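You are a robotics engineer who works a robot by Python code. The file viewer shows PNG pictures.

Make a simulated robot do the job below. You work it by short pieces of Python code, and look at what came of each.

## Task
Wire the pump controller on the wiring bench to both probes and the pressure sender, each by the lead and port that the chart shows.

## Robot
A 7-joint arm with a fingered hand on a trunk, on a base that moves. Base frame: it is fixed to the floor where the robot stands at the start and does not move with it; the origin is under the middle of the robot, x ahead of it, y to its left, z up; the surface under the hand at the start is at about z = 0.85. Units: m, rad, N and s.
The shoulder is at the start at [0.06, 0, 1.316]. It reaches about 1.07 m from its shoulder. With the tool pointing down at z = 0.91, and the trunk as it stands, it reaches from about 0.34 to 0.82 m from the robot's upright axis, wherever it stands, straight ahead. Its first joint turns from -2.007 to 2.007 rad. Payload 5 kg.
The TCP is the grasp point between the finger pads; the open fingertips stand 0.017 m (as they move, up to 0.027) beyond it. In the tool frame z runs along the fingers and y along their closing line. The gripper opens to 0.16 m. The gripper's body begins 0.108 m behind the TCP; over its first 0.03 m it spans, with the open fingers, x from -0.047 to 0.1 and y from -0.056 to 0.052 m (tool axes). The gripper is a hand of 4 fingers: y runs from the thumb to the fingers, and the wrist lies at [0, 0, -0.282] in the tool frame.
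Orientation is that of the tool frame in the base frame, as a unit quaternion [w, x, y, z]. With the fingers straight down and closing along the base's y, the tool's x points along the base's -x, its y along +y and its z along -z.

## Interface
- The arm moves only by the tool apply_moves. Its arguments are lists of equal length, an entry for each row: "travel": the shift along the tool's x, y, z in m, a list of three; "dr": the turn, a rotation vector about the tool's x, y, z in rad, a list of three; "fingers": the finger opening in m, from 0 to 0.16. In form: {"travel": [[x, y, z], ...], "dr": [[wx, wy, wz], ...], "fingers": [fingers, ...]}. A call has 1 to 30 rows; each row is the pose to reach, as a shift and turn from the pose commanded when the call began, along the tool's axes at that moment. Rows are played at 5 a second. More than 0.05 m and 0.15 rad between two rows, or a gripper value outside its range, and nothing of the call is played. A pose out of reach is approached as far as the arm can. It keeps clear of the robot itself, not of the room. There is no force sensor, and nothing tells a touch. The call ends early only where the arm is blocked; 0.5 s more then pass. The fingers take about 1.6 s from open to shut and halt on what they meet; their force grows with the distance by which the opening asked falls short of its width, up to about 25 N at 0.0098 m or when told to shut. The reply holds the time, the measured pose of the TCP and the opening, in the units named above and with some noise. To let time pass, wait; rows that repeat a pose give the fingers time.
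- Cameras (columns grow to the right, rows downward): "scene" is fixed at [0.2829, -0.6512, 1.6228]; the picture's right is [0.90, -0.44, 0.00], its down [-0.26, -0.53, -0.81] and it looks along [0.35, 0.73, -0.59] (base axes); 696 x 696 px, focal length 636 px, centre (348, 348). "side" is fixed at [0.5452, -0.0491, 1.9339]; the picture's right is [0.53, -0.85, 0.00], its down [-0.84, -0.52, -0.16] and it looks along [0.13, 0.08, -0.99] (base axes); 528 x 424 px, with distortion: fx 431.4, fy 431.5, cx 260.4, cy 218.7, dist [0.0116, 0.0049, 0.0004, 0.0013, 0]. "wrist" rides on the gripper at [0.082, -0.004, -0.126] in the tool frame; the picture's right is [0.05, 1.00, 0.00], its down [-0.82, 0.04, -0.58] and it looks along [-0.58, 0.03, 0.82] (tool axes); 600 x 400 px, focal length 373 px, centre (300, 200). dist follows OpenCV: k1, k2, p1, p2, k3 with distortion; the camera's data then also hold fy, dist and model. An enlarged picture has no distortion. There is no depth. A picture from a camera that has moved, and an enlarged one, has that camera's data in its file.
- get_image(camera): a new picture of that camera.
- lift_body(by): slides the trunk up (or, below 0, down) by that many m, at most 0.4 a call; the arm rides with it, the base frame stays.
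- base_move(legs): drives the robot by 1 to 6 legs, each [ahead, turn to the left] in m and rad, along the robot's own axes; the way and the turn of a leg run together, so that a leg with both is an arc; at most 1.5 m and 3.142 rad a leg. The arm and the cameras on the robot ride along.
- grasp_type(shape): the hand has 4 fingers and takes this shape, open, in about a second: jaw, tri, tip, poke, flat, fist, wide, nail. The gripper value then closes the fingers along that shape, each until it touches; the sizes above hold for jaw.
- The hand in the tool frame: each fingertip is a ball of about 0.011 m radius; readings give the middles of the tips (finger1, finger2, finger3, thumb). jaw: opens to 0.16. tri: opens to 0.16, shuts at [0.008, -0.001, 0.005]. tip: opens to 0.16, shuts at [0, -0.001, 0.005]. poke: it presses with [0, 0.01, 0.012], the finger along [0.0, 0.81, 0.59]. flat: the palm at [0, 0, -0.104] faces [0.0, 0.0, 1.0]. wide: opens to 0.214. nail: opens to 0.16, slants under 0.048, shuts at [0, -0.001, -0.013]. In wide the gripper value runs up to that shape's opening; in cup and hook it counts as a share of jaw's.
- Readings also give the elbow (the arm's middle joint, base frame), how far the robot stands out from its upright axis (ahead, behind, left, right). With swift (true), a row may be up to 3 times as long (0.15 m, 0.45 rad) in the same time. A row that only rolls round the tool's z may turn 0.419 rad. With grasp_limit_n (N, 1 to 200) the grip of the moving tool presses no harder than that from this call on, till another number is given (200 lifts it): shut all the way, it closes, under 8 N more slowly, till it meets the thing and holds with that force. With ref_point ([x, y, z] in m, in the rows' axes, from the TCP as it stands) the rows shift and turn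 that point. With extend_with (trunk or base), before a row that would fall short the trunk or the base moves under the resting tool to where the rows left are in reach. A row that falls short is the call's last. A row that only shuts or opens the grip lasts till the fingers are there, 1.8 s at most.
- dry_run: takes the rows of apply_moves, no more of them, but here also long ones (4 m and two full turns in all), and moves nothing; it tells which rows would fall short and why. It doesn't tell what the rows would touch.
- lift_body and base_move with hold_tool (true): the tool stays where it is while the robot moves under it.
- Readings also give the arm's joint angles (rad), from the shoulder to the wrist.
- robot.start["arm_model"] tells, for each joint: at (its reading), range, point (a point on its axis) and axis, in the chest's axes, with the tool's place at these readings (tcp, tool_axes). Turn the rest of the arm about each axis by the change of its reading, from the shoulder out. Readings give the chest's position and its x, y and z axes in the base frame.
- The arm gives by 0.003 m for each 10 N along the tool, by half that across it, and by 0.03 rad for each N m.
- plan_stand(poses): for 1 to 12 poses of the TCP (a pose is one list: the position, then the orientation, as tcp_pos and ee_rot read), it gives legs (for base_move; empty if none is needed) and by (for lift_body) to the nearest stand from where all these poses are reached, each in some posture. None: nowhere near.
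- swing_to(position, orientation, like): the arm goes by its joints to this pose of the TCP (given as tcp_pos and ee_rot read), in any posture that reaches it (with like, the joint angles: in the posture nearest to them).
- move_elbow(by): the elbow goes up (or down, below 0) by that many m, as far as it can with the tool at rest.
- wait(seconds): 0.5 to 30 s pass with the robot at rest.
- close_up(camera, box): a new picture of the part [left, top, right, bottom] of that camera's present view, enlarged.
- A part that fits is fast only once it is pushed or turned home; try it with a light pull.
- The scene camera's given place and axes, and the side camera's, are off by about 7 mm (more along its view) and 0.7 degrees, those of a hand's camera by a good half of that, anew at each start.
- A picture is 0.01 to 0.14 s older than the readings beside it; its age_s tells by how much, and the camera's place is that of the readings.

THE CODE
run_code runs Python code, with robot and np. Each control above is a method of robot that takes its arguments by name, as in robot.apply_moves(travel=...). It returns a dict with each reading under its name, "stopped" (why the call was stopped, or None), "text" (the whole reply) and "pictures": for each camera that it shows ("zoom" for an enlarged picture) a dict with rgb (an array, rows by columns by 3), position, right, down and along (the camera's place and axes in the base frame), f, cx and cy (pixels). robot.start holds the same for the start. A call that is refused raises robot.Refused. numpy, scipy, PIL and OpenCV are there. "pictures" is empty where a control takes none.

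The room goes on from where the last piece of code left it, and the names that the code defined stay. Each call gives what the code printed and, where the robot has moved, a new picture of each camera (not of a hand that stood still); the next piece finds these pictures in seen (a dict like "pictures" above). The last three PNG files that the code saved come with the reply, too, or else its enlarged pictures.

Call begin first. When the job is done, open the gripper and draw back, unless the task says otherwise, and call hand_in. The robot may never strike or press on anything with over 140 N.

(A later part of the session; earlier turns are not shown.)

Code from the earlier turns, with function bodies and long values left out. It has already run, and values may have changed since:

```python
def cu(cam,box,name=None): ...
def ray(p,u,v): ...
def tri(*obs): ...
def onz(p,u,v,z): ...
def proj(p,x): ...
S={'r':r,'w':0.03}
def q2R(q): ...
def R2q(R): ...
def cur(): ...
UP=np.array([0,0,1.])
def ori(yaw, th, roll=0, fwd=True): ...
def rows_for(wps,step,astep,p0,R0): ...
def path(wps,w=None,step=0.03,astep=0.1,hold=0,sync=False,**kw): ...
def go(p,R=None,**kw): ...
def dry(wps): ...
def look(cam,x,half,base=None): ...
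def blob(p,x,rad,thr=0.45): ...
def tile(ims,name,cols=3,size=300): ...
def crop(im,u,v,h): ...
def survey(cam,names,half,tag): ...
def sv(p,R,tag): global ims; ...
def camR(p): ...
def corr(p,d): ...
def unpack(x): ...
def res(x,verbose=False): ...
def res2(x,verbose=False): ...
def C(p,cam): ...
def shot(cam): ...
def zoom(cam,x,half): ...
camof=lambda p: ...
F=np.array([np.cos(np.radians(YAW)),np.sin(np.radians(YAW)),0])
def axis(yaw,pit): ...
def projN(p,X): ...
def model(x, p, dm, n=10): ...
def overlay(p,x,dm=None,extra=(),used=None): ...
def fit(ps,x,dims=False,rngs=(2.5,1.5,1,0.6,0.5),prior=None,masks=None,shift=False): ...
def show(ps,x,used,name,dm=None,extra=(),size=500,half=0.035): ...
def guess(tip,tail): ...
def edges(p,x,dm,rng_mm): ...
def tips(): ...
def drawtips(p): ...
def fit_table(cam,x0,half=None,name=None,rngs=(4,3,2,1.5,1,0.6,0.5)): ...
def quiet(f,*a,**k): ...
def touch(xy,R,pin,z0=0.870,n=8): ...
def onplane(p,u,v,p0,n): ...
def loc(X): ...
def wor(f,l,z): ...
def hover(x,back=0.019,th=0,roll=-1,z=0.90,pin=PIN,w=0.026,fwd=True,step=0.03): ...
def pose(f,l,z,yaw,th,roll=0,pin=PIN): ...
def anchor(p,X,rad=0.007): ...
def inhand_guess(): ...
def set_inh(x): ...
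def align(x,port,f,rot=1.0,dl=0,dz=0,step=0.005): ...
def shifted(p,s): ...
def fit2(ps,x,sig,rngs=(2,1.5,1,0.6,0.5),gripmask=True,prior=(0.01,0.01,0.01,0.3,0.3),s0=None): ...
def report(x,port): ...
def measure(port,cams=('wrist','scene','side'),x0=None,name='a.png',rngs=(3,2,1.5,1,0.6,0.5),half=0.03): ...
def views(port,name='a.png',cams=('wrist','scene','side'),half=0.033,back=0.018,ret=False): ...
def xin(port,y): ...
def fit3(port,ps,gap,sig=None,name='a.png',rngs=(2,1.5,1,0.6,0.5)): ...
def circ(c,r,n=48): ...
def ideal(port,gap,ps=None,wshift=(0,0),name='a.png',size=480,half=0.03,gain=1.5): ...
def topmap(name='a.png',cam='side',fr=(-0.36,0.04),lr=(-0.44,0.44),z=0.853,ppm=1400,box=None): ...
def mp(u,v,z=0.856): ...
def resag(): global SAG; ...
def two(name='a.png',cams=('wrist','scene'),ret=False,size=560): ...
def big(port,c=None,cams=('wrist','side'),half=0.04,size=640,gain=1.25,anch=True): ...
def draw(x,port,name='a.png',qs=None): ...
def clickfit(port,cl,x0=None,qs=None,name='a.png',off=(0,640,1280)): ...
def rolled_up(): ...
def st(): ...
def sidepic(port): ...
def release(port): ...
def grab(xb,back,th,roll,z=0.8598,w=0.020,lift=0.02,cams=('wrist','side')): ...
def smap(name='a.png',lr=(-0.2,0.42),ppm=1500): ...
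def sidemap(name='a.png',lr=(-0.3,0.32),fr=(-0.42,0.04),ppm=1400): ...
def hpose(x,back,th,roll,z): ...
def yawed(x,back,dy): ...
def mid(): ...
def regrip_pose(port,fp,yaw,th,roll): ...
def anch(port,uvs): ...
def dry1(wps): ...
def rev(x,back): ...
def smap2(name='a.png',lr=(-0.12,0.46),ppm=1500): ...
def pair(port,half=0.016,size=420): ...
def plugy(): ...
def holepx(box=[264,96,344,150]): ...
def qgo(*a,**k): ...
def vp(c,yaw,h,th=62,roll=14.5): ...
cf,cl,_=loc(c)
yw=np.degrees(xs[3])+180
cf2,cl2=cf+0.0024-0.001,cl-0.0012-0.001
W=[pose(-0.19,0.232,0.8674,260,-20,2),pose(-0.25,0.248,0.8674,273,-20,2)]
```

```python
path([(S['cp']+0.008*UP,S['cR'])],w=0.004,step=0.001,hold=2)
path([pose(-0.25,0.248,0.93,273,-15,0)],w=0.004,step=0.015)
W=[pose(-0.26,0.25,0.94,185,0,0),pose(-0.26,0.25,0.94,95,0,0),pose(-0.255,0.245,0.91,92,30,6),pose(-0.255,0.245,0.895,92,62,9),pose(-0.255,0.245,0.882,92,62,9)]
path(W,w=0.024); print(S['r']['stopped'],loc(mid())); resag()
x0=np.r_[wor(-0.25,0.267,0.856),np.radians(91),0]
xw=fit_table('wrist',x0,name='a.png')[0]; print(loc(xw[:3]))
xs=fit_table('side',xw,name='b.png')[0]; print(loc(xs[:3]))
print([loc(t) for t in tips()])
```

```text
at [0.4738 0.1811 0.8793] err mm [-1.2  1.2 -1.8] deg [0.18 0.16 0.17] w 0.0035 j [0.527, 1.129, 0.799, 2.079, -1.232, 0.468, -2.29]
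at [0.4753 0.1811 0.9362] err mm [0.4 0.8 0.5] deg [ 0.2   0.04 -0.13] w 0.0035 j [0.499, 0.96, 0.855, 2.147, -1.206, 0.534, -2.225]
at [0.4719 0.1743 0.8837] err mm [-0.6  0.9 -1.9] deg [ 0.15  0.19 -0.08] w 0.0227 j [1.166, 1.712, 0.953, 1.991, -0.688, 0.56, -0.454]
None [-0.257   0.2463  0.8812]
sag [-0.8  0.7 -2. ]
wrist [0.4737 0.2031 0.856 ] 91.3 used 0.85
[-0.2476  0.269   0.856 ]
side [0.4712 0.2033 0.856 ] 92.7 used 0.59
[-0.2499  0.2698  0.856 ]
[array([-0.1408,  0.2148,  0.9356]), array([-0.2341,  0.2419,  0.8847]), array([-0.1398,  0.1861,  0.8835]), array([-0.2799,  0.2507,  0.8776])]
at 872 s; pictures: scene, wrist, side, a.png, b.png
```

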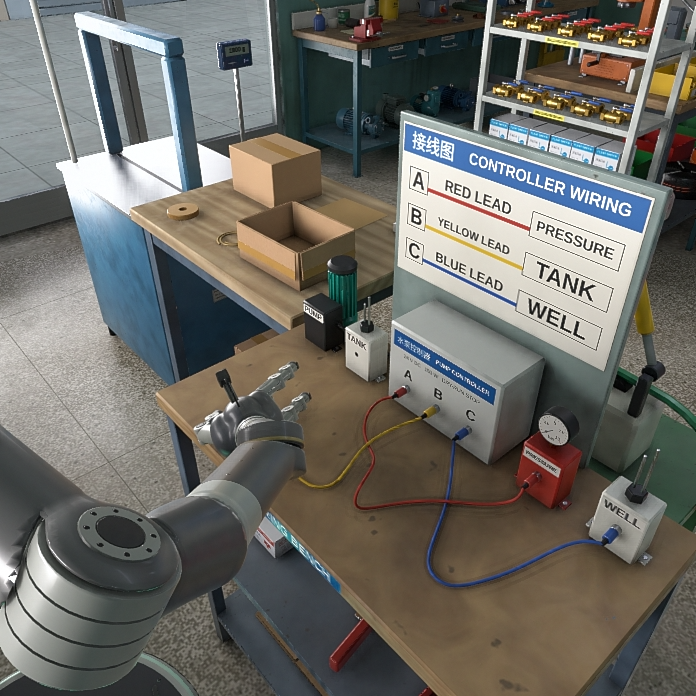

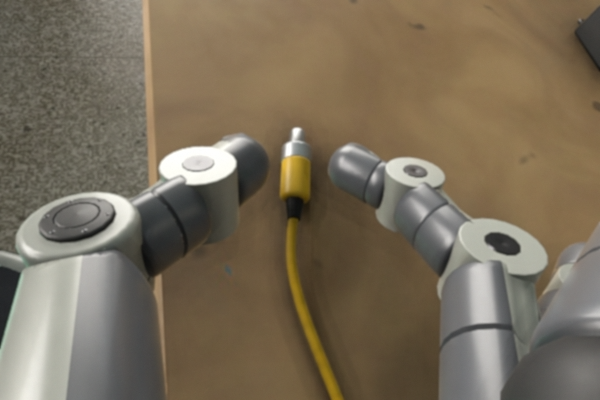

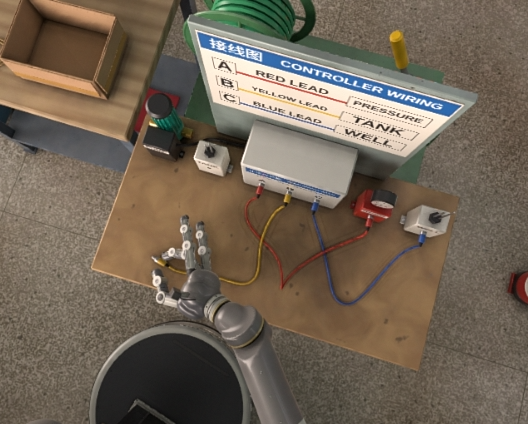

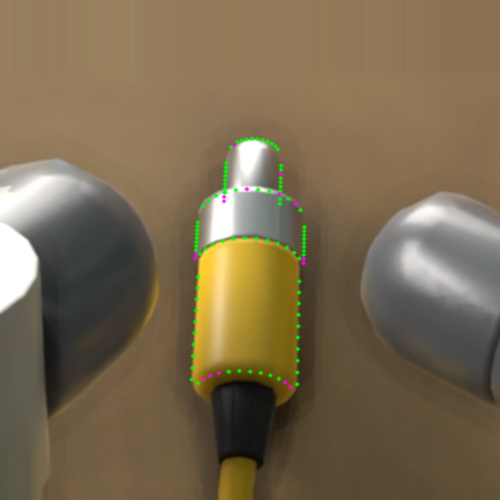

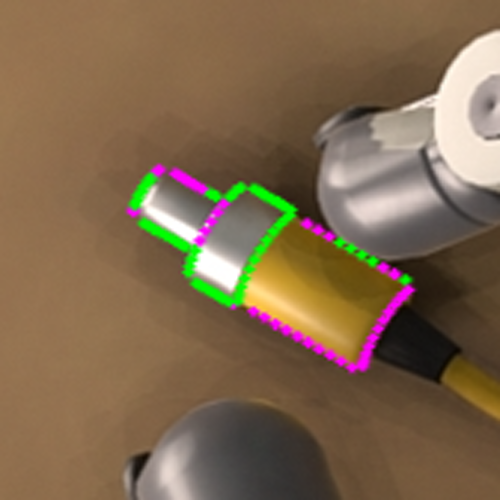

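```python
xb=yawed(xw,0.0195,-1.5)
path([hpose(xb,0.0195,62,7,0.872)],w=0.021,step=0.005,hold=1); resag()
path([hpose(xb,0.0195,62,7,0.8625)],w=0.021,step=0.003,hold=1); print(loc(mid()),[loc(t) for t in tips()])
two('a.png',('wrist','side'))
```

```text
at [0.4741 0.1797 0.8733] err mm [-1.5  0.7 -2.3] deg [-0.18  0.13  0.14] w 0.0208 j [1.15, 1.721, 0.935, 1.984, -0.67, 0.52, -0.414]
sag [-2.8 -0.8 -2.2]
at [0.4765 0.1804 0.8682] err mm [-1.2 -0.1  2.1] deg [0.18 0.49 0.19] w 0.0208 j [1.14, 1.738, 0.935, 1.96, -0.668, 0.532, -0.422]
[-0.251   0.251   0.8656] [array([-0.1338,  0.2151,  0.9152]), array([-0.2291,  0.246 ,  0.8679]), array([-0.1358,  0.1869,  0.8629]), array([-0.2729,  0.256 ,  0.8633])]
at 874 s; pictures: scene, wrist, side, a.png
```

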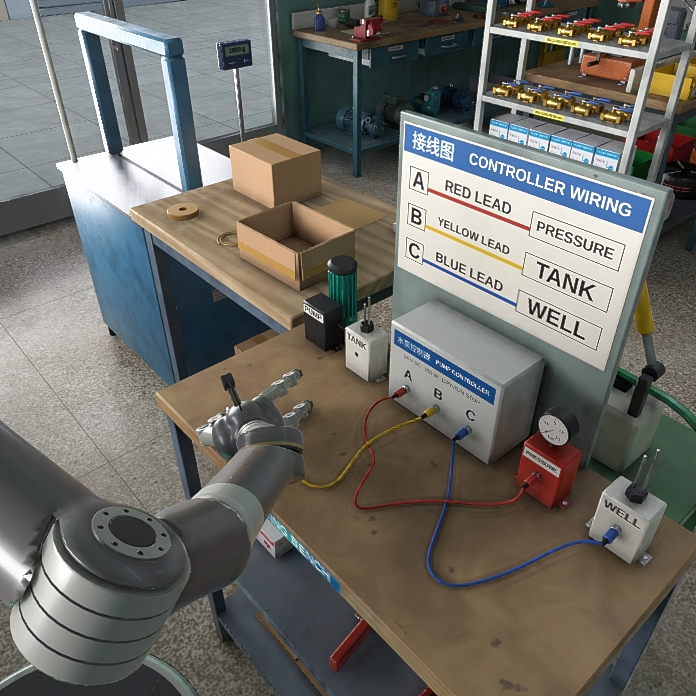

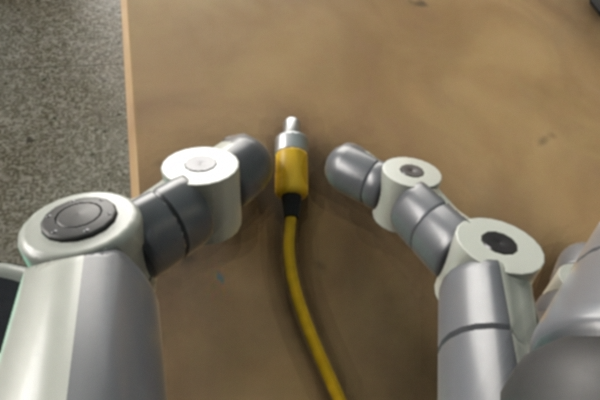

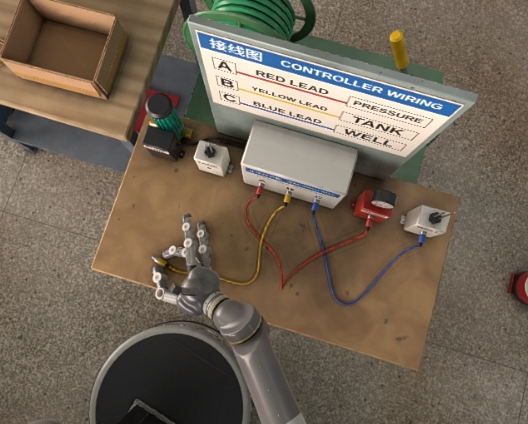

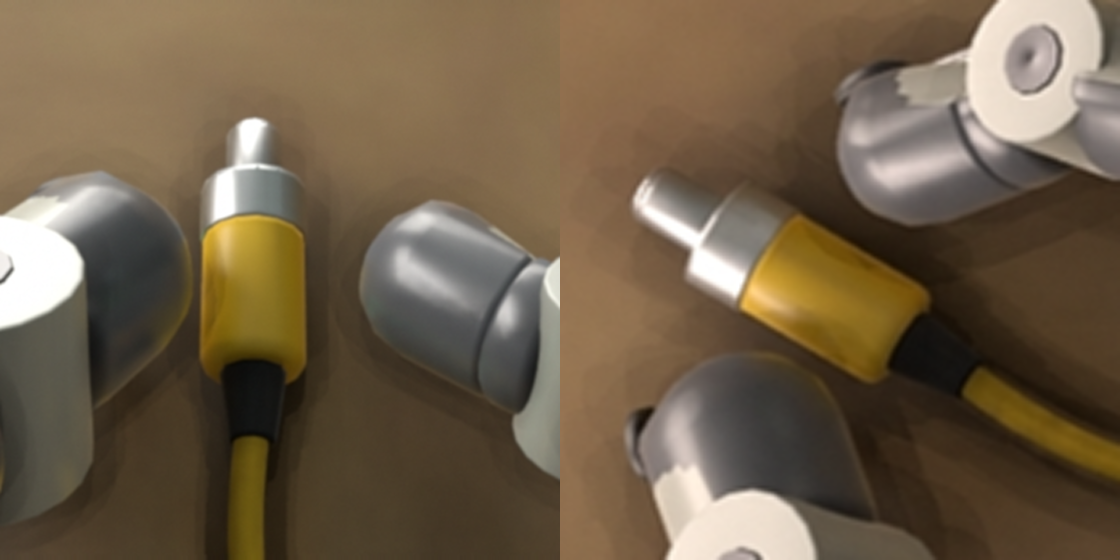

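```python
a=xb[3]; left=np.array([-np.sin(a),np.cos(a),0])
path([(S['cp']+0.0032*UP,S['cR']),(S['cp']+0.0032*UP+0.002*left,S['cR'])],w=0.021,step=0.003); print(loc(mid()))
path([(S['cp'],S['cR'])],w=0.0,hold=8,grasp_limit_n=3); print(loc(mid()),[loc(t) for t in tips()])
two('a.png',('wrist','side'))
```

```text
at [0.4756 0.1826 0.8678] err mm [-0.1  2.1 -1.5] deg [0.01 0.17 0.08] w 0.0202 j [1.141, 1.731, 0.93, 1.974, -0.668, 0.515, -0.417]
[-0.2504  0.2529  0.8656]
at [0.4756 0.1823 0.8683] err mm [-0.1  1.8 -1. ] deg [ 0.02 -0.1  -0.09] w 0.0037 j [1.143, 1.731, 0.932, 1.976, -0.67, 0.511, -0.417]
[-0.2503  0.2528  0.8662] [array([-0.1439,  0.2294,  0.9108]), array([-0.2366,  0.2504,  0.8672]), array([-0.1448,  0.1986,  0.8588]), array([-0.264 ,  0.2552,  0.8652])]
at 878 s; pictures: scene, wrist, side, a.png
```

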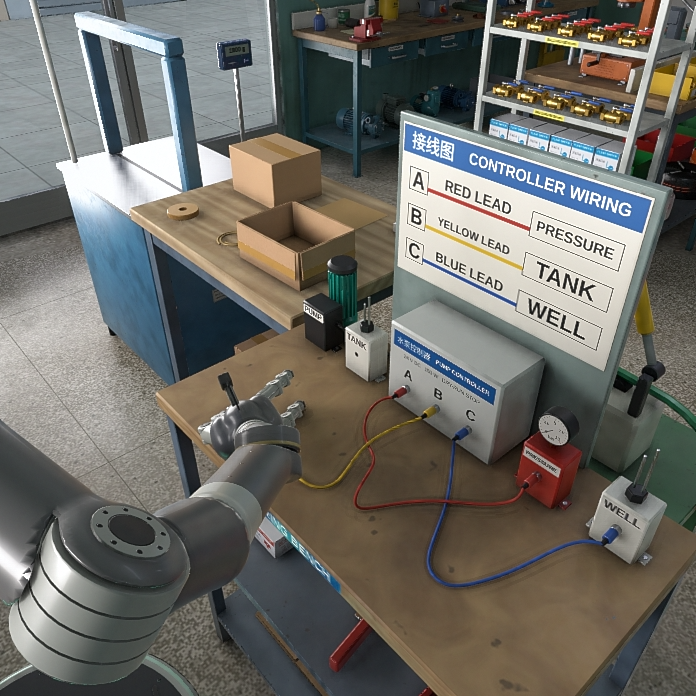

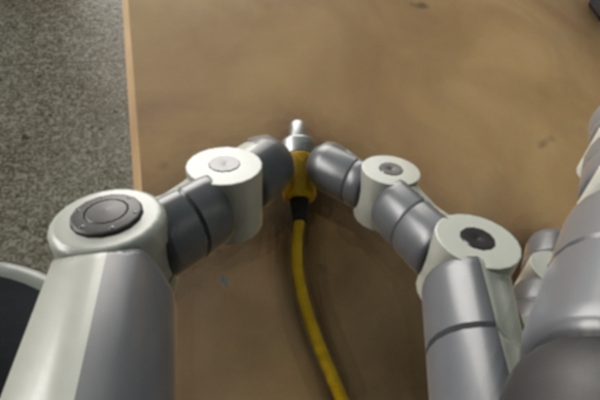

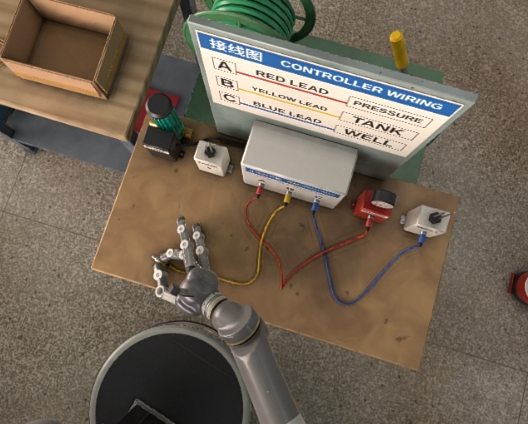

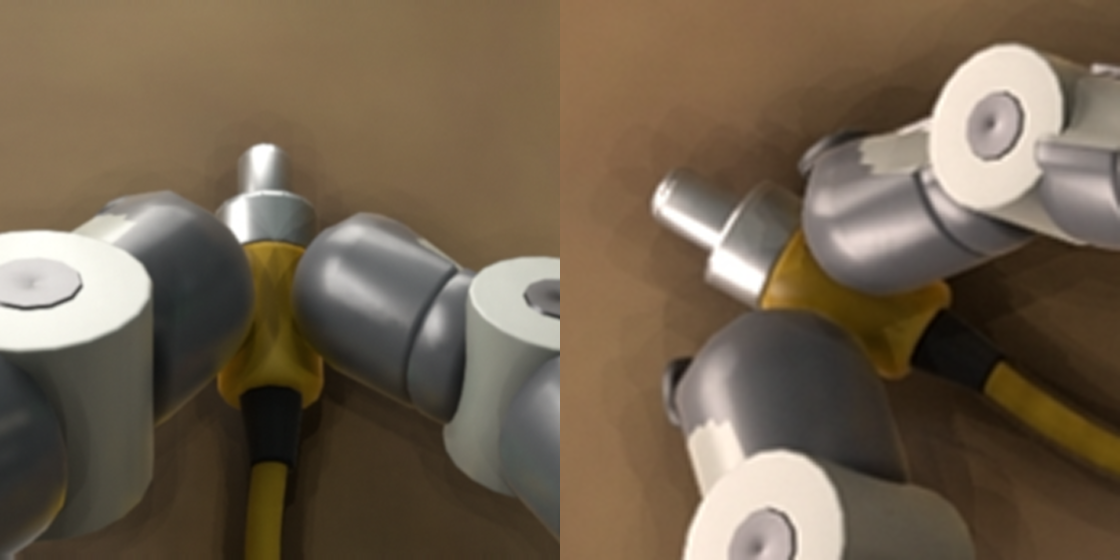

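```python
f0,l0,_=loc(mid())
path([pose(f0,l0+0.0005,0.8665,91,42,5)],w=0.004,step=0.003,astep=0.04,hold=1,grasp_limit_n=10); print(loc(mid()),[loc(t) for t in tips()])
two('a.png',('wrist','side'))
```

```text
at [0.4769 0.1862 0.8702] err mm [-1.8  1.1 -1.1] deg [-0.08  0.35  0.25] w 0.0045 j [0.791, 1.304, 0.799, 2.107, -0.553, 0.182, 0.01]
[-0.2484  0.2553  0.8667] [array([-0.1369,  0.2442,  0.9029]), array([-0.2346,  0.2529,  0.8667]), array([-0.1427,  0.1984,  0.8652]), array([-0.2621,  0.2576,  0.8667])]
at 880 s; pictures: scene, wrist, side, a.png
```

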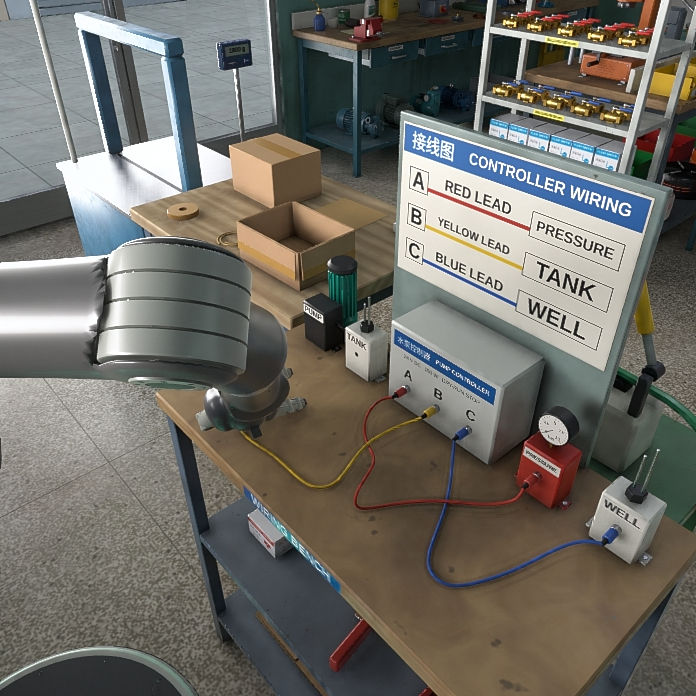

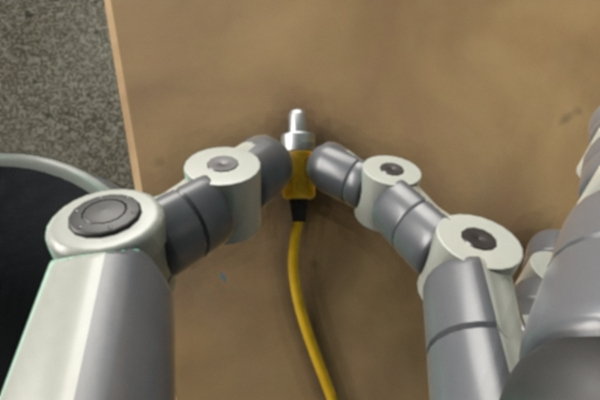

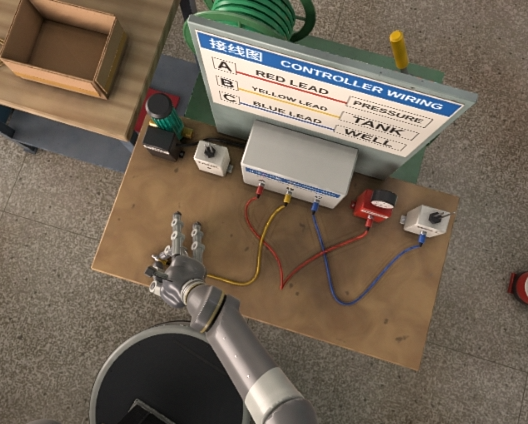

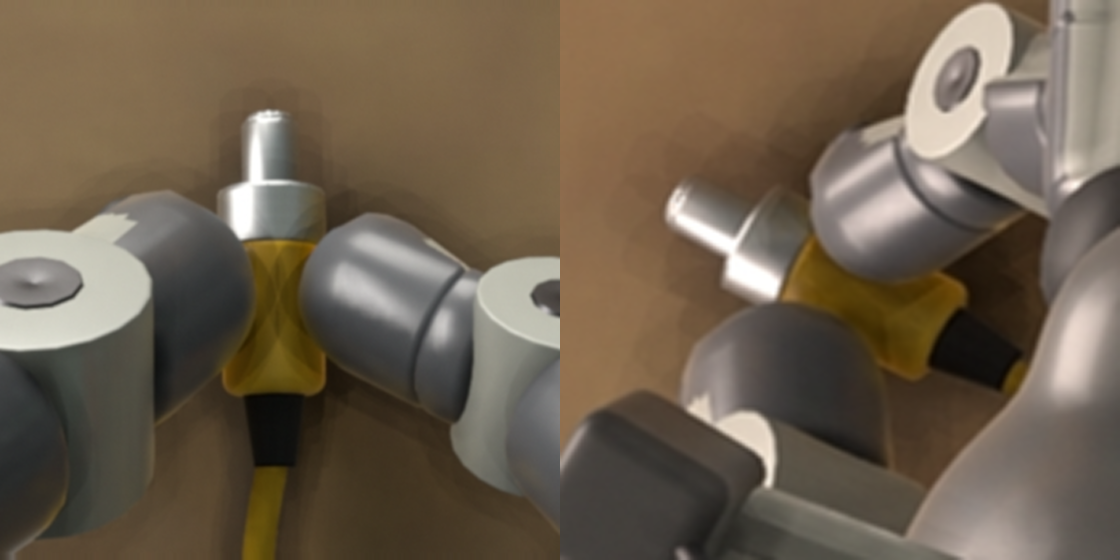

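```python
path([pose(f0,l0+0.0005,0.8658,91,42,5),pose(-0.277,0.257,0.8658,98,42,5)],w=0.004,step=0.003,astep=0.04,hold=1); print(loc(mid()),[loc(t) for t in tips()])
two('a.png',('wrist','side'))
```

```text
at [0.4512 0.1843 0.8702] err mm [-1.1  2.4 -0.4] deg [ 0.26  0.06 -0.06] w 0.0049 j [0.819, 1.321, 0.812, 2.114, -0.613, 0.284, -0.093]
[-0.2741  0.2602  0.8667] [array([-0.1623,  0.262 ,  0.9036]), array([-0.2601,  0.2594,  0.8668]), array([-0.1625,  0.216 ,  0.8657]), array([-0.288 ,  0.2609,  0.8666])]
at 883 s; pictures: scene, wrist, side, a.png
```

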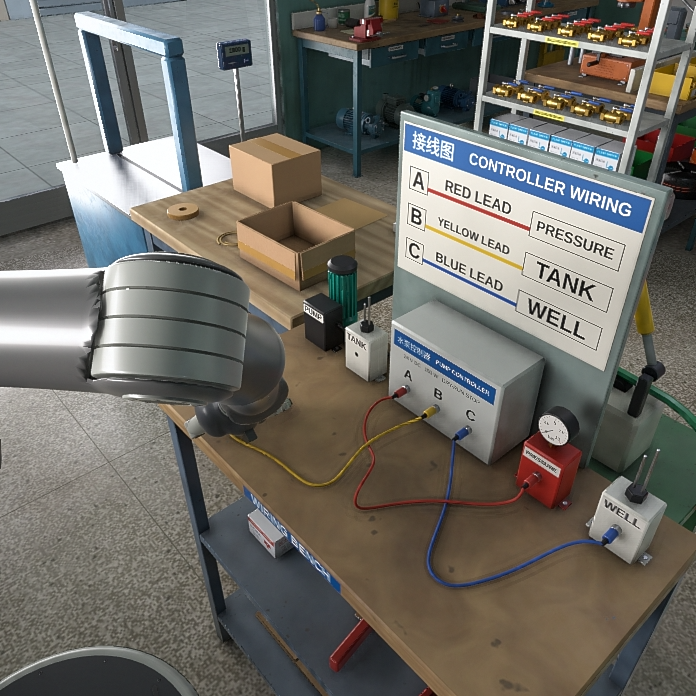

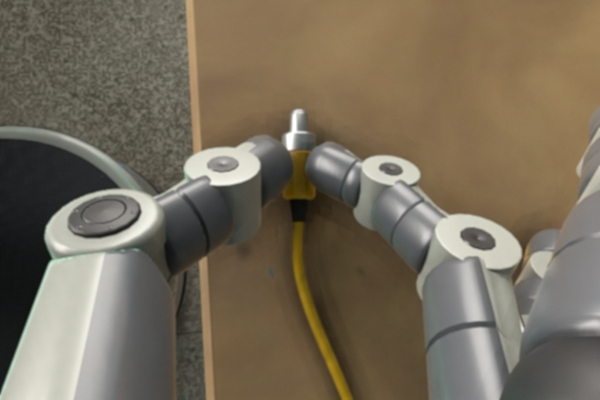

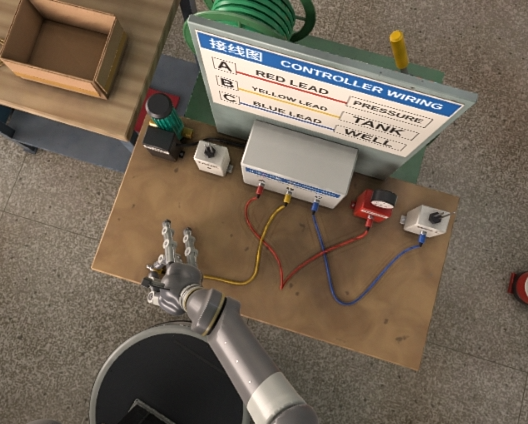

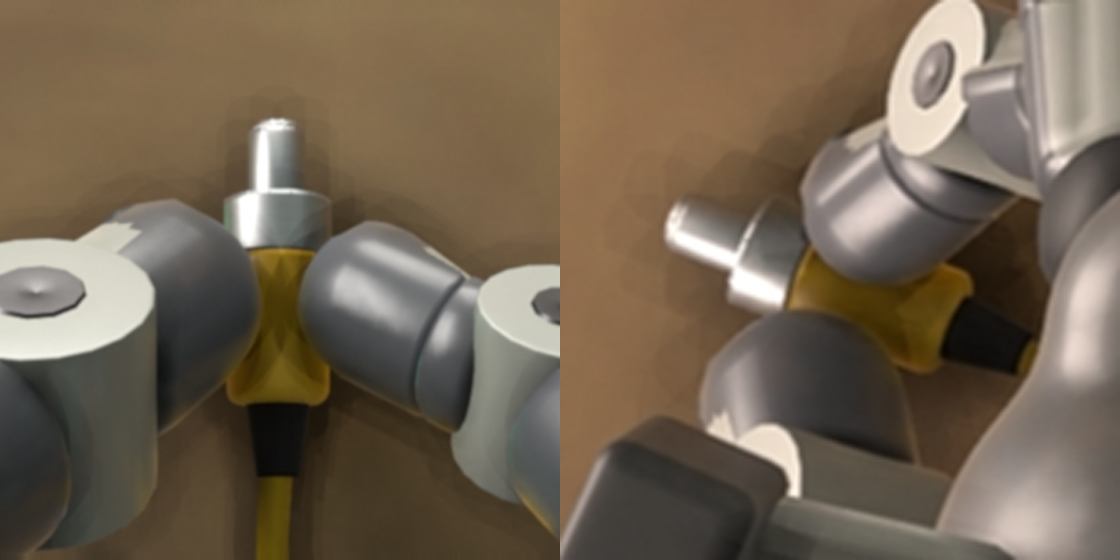

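```python
path([pose(-0.307,0.257,0.8658,101.5,42,5)],w=0.004,step=0.003,astep=0.04,hold=1); print(loc(mid()),[loc(t) for t in tips()])
two('a.png',('wrist','side'))
x0=np.r_[wor(-0.304,0.274,0.856),np.radians(104),0]
xw=fit_table('wrist',x0,name='b.png')[0]; print(loc(xw[:3]))
def edge():
    p=shot('wrist'); im=p['rgb'].astype(float); out=[]
    for v in (10,40,70,100,300,340,380):
        s=im[v,:,0]-im[v,:,2]
        k=100+np.argmax(s[100:300]>42)
        out.append(np.round(loc(onz(p,k-0.5,v,0.848))[:2],4))
    print(out)
edge()
```

```text
at [0.4237 0.1741 0.8714] err mm [ 0.2 -0.1  0.8] deg [-0.05  0.06  0.19] w 0.0038 j [0.846, 1.311, 0.799, 2.161, -0.642, 0.305, -0.141]
[-0.3035  0.2574  0.8679] [array([-0.192 ,  0.2667,  0.9046]), array([-0.2895,  0.2576,  0.868 ]), array([-0.1893,  0.2206,  0.867 ]), array([-0.3175,  0.2572,  0.8678])]
wrist [0.4202 0.1938 0.856 ] 103.6 used 0.62
[-0.3016  0.2738  0.856 ]
[array([-0.3197,  0.3375]), array([-0.3199,  0.3225]), array([-0.32  ,  0.3078]), array([-0.3197,  0.2933]), array([-0.3196,  0.2032]), array([-0.3198,  0.1864]), array([-0.32,  0.17])]
at 885 s; pictures: scene, wrist, side, a.png, b.png
```

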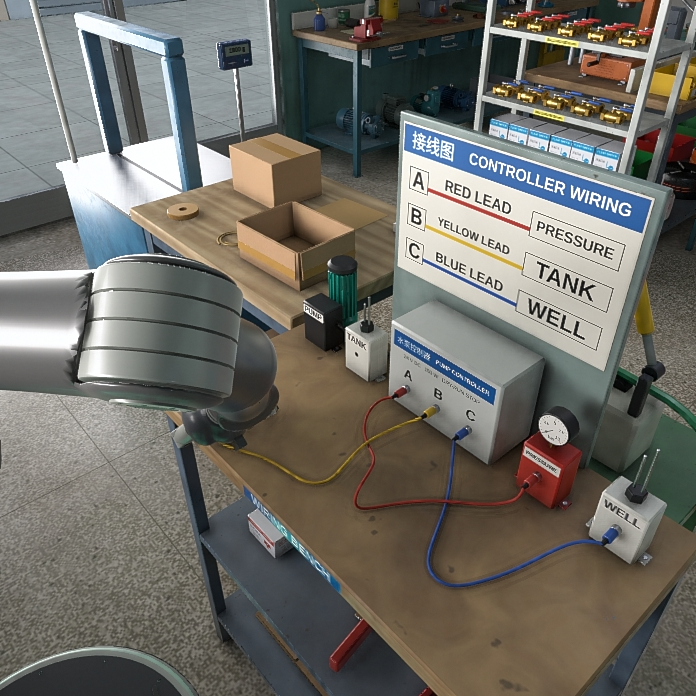

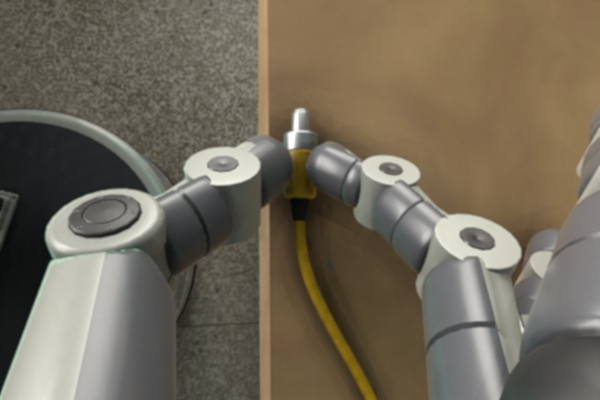

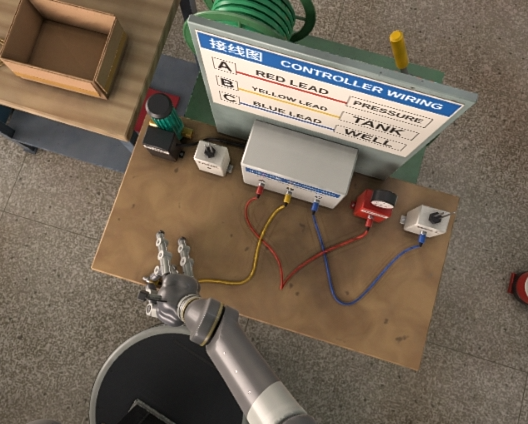

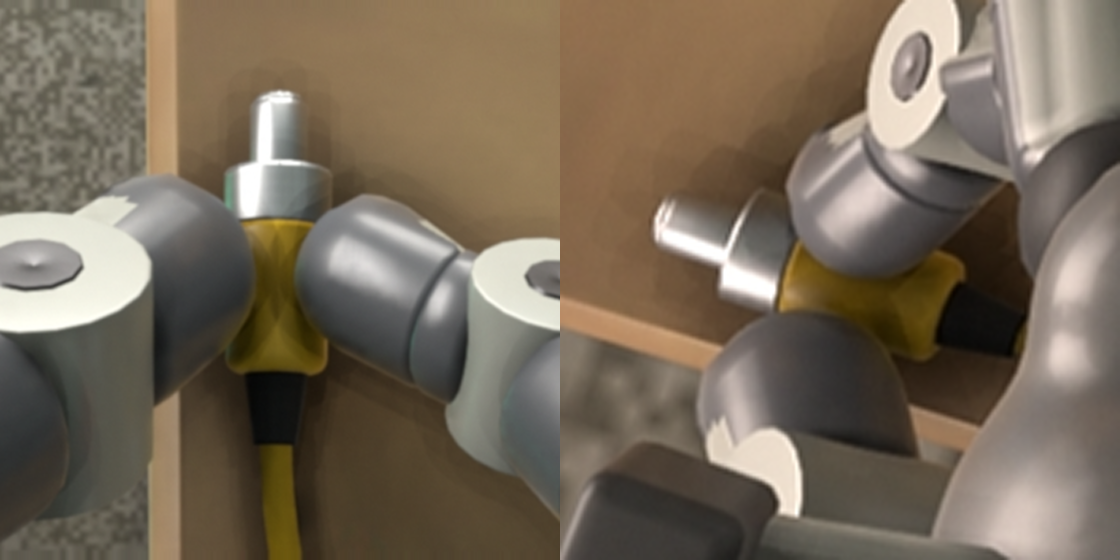

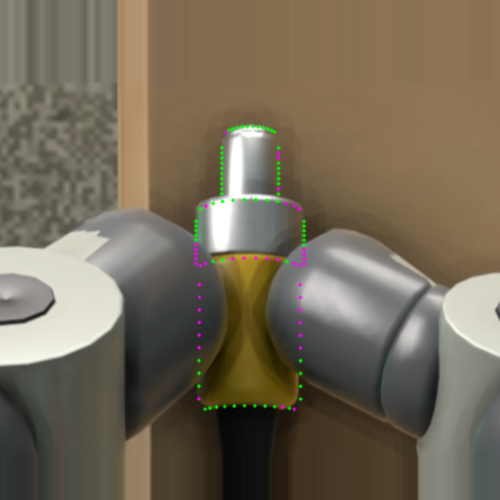

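```python
path([pose(-0.3135,0.257,0.8658,101.5,42,5)],w=0.004,step=0.002,hold=1); print(loc(mid()))
two('a.png',('wrist','side'))
path([(S['cp']+0.005*UP+0.002*F,S['cR'])],w=0.004,step=0.001,hold=2); print(loc(mid()))
path([(S['cp'],S['cR'])],w=0.028,hold=2); print(loc(mid()))
x0=np.r_[wor(-0.309,0.274,0.856),np.radians(104),0]
xw=fit_table('wrist',x0,name='b.png')[0]; print(loc(xw[:3])); edge()
```

```text
at [0.4178 0.1727 0.8701] err mm [ 0.5  0.2 -0.5] deg [-0.23  0.07  0.1 ] w 0.0036 j [0.852, 1.304, 0.792, 2.178, -0.642, 0.293, -0.138]
[-0.3096  0.2576  0.8666]
at [0.4166 0.1738 0.8758] err mm [-2.6  0.8  0.2] deg [-0.16  0.21 -0.02] w 0.0028 j [0.852, 1.295, 0.798, 2.182, -0.639, 0.298, -0.134]
[-0.3104  0.2589  0.8715]
at [0.4166 0.1738 0.8758] err mm [-2.6  0.8  0.2] deg [-0.16  0.21 -0.02] w 0.025 j [0.852, 1.295, 0.798, 2.182, -0.639, 0.298, -0.134]
[-0.3107  0.2589  0.8716]
wrist [0.4153 0.1916 0.856 ] 104.6 used 0.85
[-0.3069  0.273   0.856 ]
[array([-0.3198,  0.3392]), array([-0.32  ,  0.3238]), array([-0.3202,  0.3088]), array([-0.32 ,  0.294]), array([-0.3198,  0.2017]), array([-0.3201,  0.1845]), array([-0.3203,  0.1677])]
at 890 s; pictures: scene, wrist, side, a.png, b.png
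```

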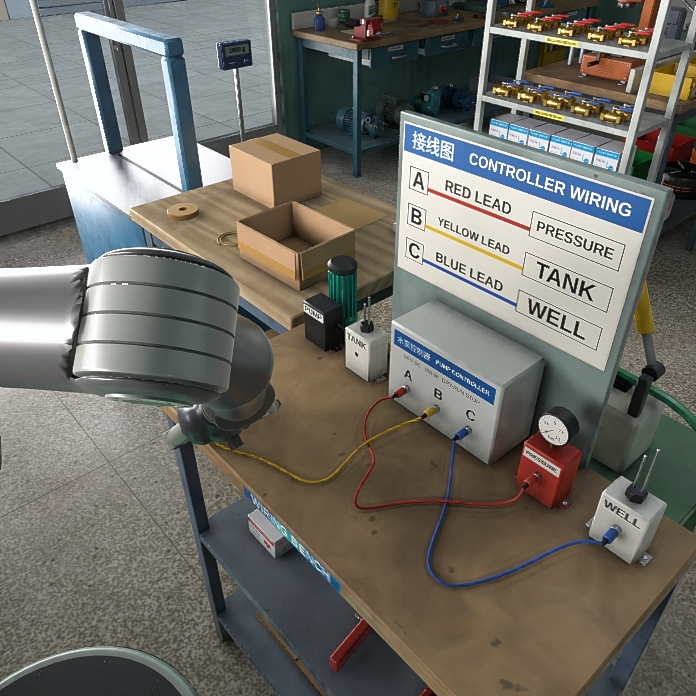

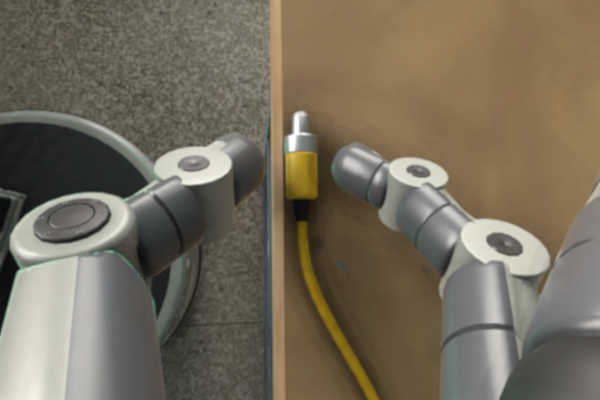

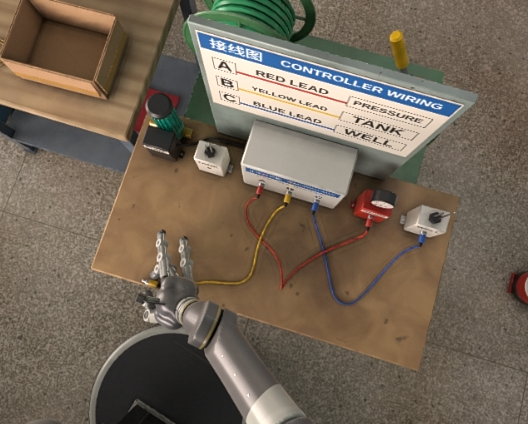

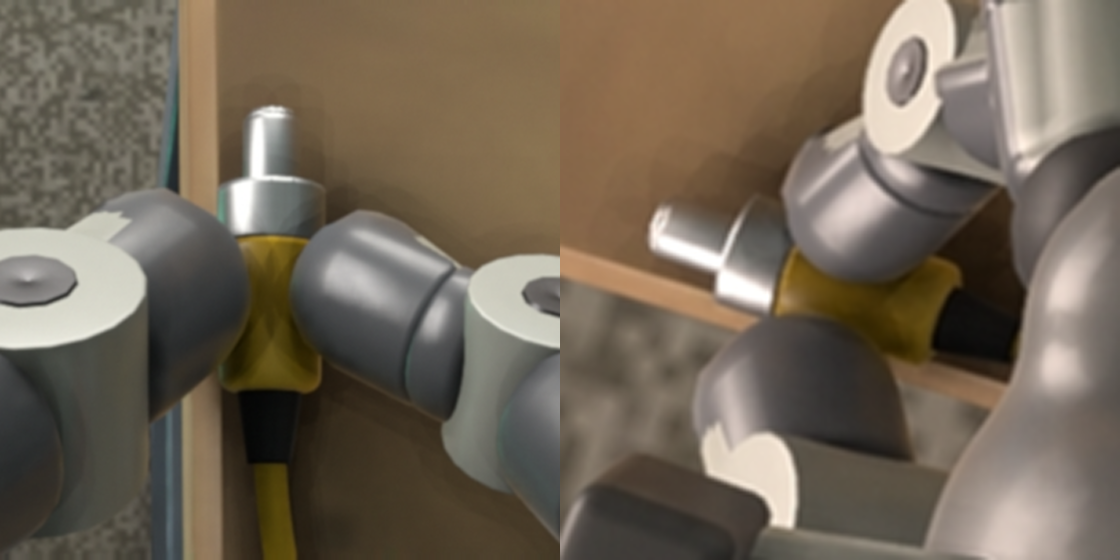

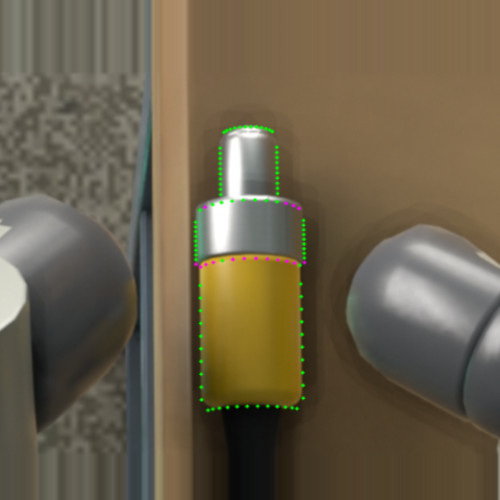

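```python
path([pose(-0.312,0.255,0.880,102,42,8)],w=0.036,step=0.005,hold=1)
path([pose(-0.313,0.2525,0.880,102.5,62,19)],w=0.036,step=0.005,astep=0.05,hold=2); resag()
path([pose(-0.3143,0.2525,0.868,102.5,62,19)],w=0.036,step=0.004,hold=1); resag()
print(loc(mid()),[loc(t) for t in tips()])
xw=fit_table('wrist',xw,name='b.png')[0]; print(loc(xw[:3]))
two('a.png',('wrist','side'))
```

```text
at [0.4173 0.1719 0.8835] err mm [-1.8  1.  -1.4] deg [-0.14  0.23 -0.25] w 0.0339 j [0.88, 1.279, 0.806, 2.217, -0.649, 0.257, -0.147]
at [0.4176 0.1693 0.8833] err mm [-1.1  2.  -0.4] deg [-0.19  0.19  0.22] w 0.0339 j [1.244, 1.721, 0.927, 2.059, -0.778, 0.658, -0.702]
sag [-0.3  1.  -0.8]
at [0.4124 0.1655 0.8702] err mm [-2.5  0.4 -1.5] deg [-0.01  0.21  0.07] w 0.0339 j [1.251, 1.738, 0.904, 2.047, -0.785, 0.658, -0.724]
sag [-1.8 -0.1 -1.1]
[-0.3169  0.2533  0.8674] [array([-0.212 ,  0.2464,  0.9402]), array([-0.2888,  0.2534,  0.8763]), array([-0.1935,  0.2156,  0.8919]), array([-0.345 ,  0.2533,  0.8586])]
wrist [0.4153 0.191  0.856 ] 103.9 used 0.79
[-0.3071  0.2724  0.856 ]
at 894 s; pictures: scene, wrist, side, b.png, a.png
```

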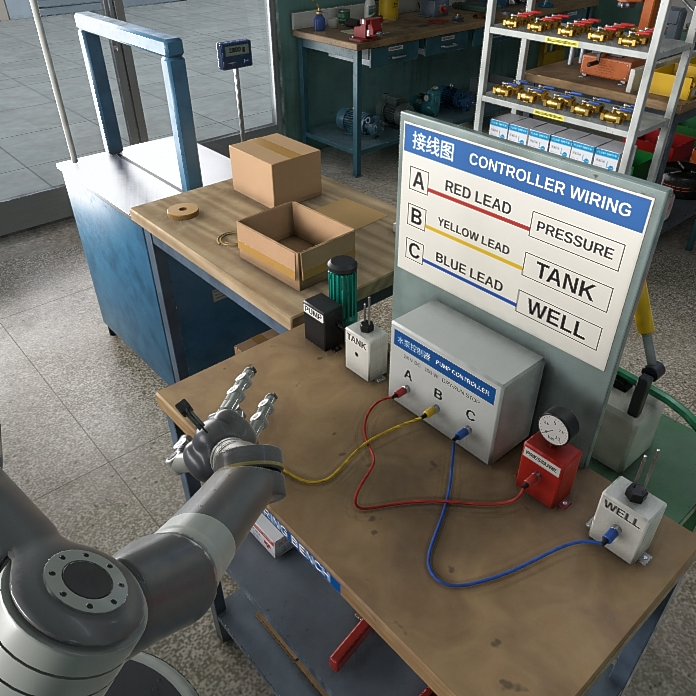

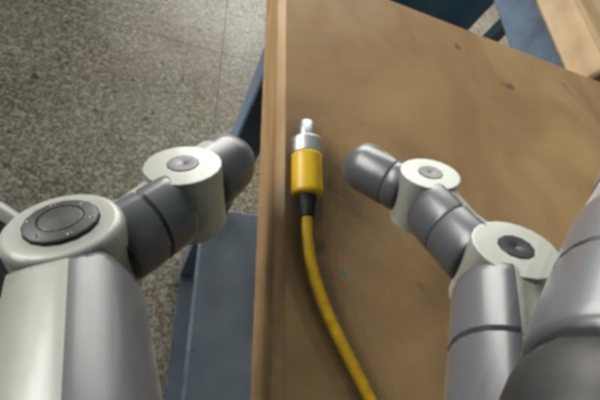

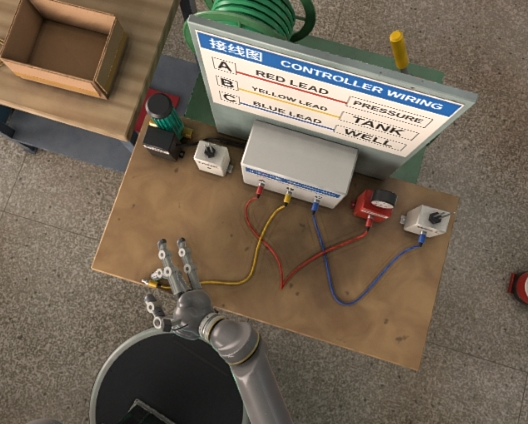

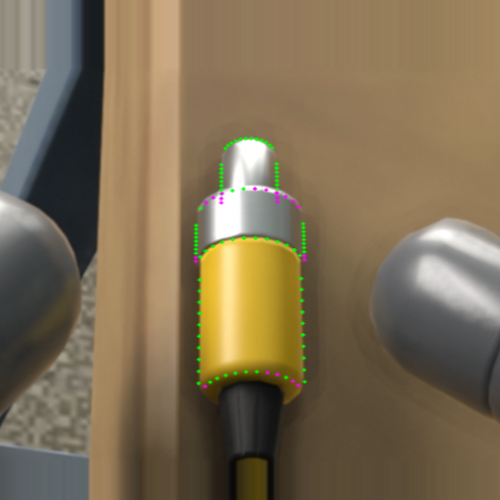

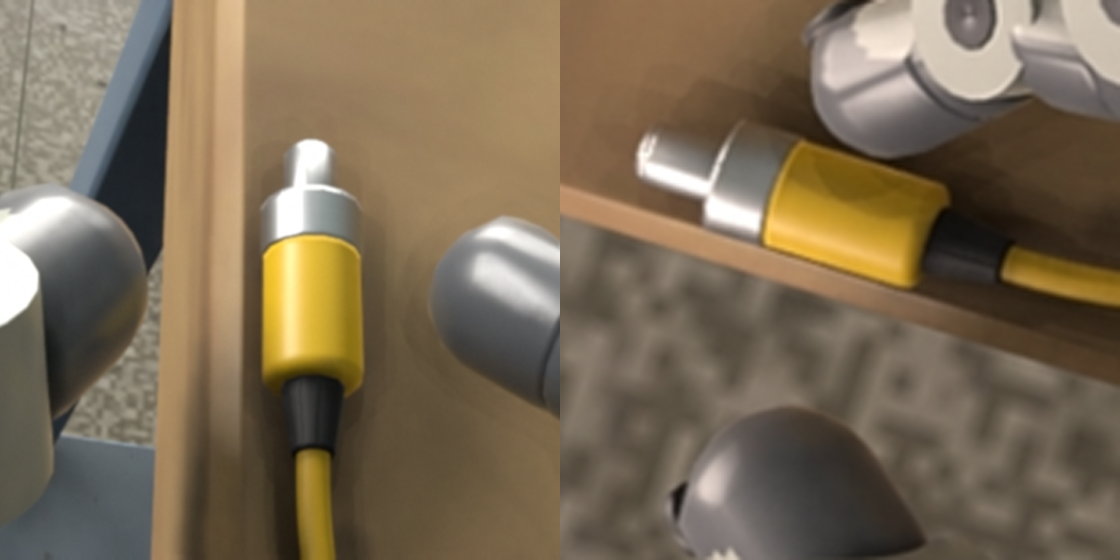

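```python
path([pose(-0.315,0.2525,0.8568,102.5,62,19)],w=0.036,step=0.003,hold=1); print(loc(mid()),[loc(t) for t in tips()])
path([(S['cp'],S['cR'])],w=0.028,hold=2); print(loc(mid()),[loc(t) for t in tips()])
two('a.png',('wrist','side'))
```

```text
at [0.4136 0.1671 0.8589] err mm [-2.1  1.  -1.6] deg [-0.14  0.22  0.16] w 0.0339 j [1.243, 1.759, 0.892, 2.023, -0.789, 0.661, -0.74]
[-0.3154  0.2546  0.8561] [array([-0.2104,  0.248 ,  0.9288]), array([-0.2872,  0.2547,  0.865 ]), array([-0.1919,  0.217 ,  0.8806]), array([-0.3435,  0.2545,  0.8473])]
at [0.4137 0.1671 0.8592] err mm [-2.   1.  -1.3] deg [-0.14  0.22  0.16] w 0.0282 j [1.243, 1.759, 0.892, 2.023, -0.789, 0.66, -0.74]
[-0.315   0.2535  0.8568] [array([-0.2101,  0.2485,  0.9288]), array([-0.2905,  0.2533,  0.8644]), array([-0.1954,  0.2214,  0.8771]), array([-0.3395,  0.2538,  0.8492])]
at 896 s; pictures: scene, wrist, side, a.png
```

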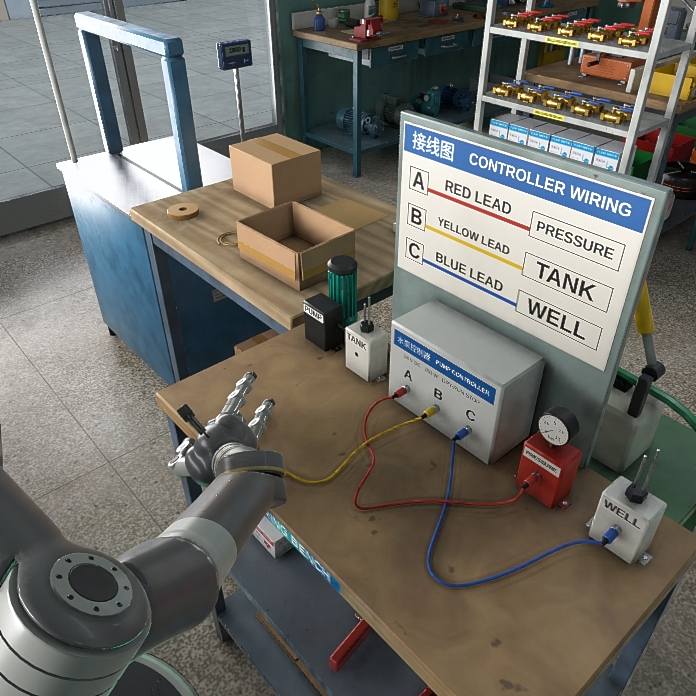

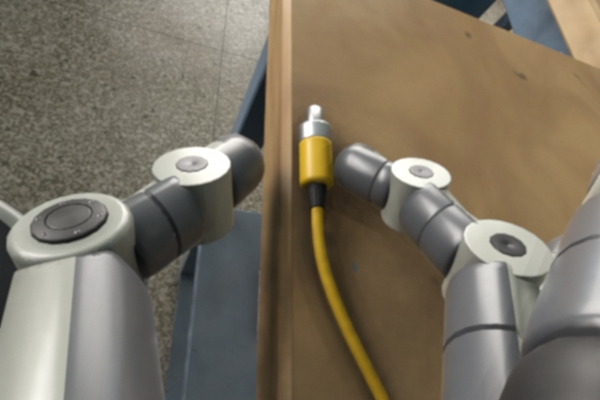

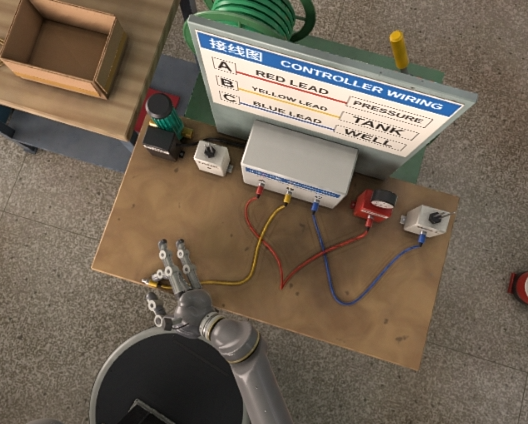

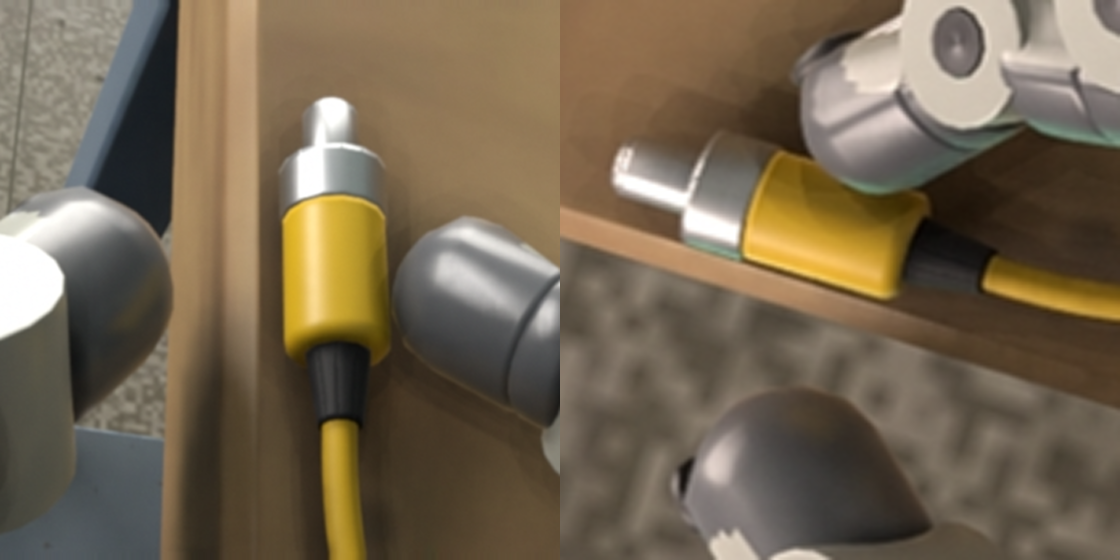

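```python
path([(S['cp'],S['cR'])],w=0.0,hold=8,grasp_limit_n=3); print(loc(mid()),[loc(t) for t in tips()])
two('a.png',('wrist','side'))
```

```text
at [0.4138 0.167  0.8593] err mm [-1.9  0.9 -1.2] deg [-0.14  0.22  0.16] w 0.0087 j [1.243, 1.759, 0.894, 2.023, -0.789, 0.66, -0.74]
[-0.3152  0.2544  0.8563] [array([-0.22  ,  0.2568,  0.9212]), array([-0.2995,  0.2549,  0.8612]), array([-0.2035,  0.2275,  0.8716]), array([-0.331 ,  0.2538,  0.8514])]
at 899 s; pictures: scene, wrist, side, a.png
```

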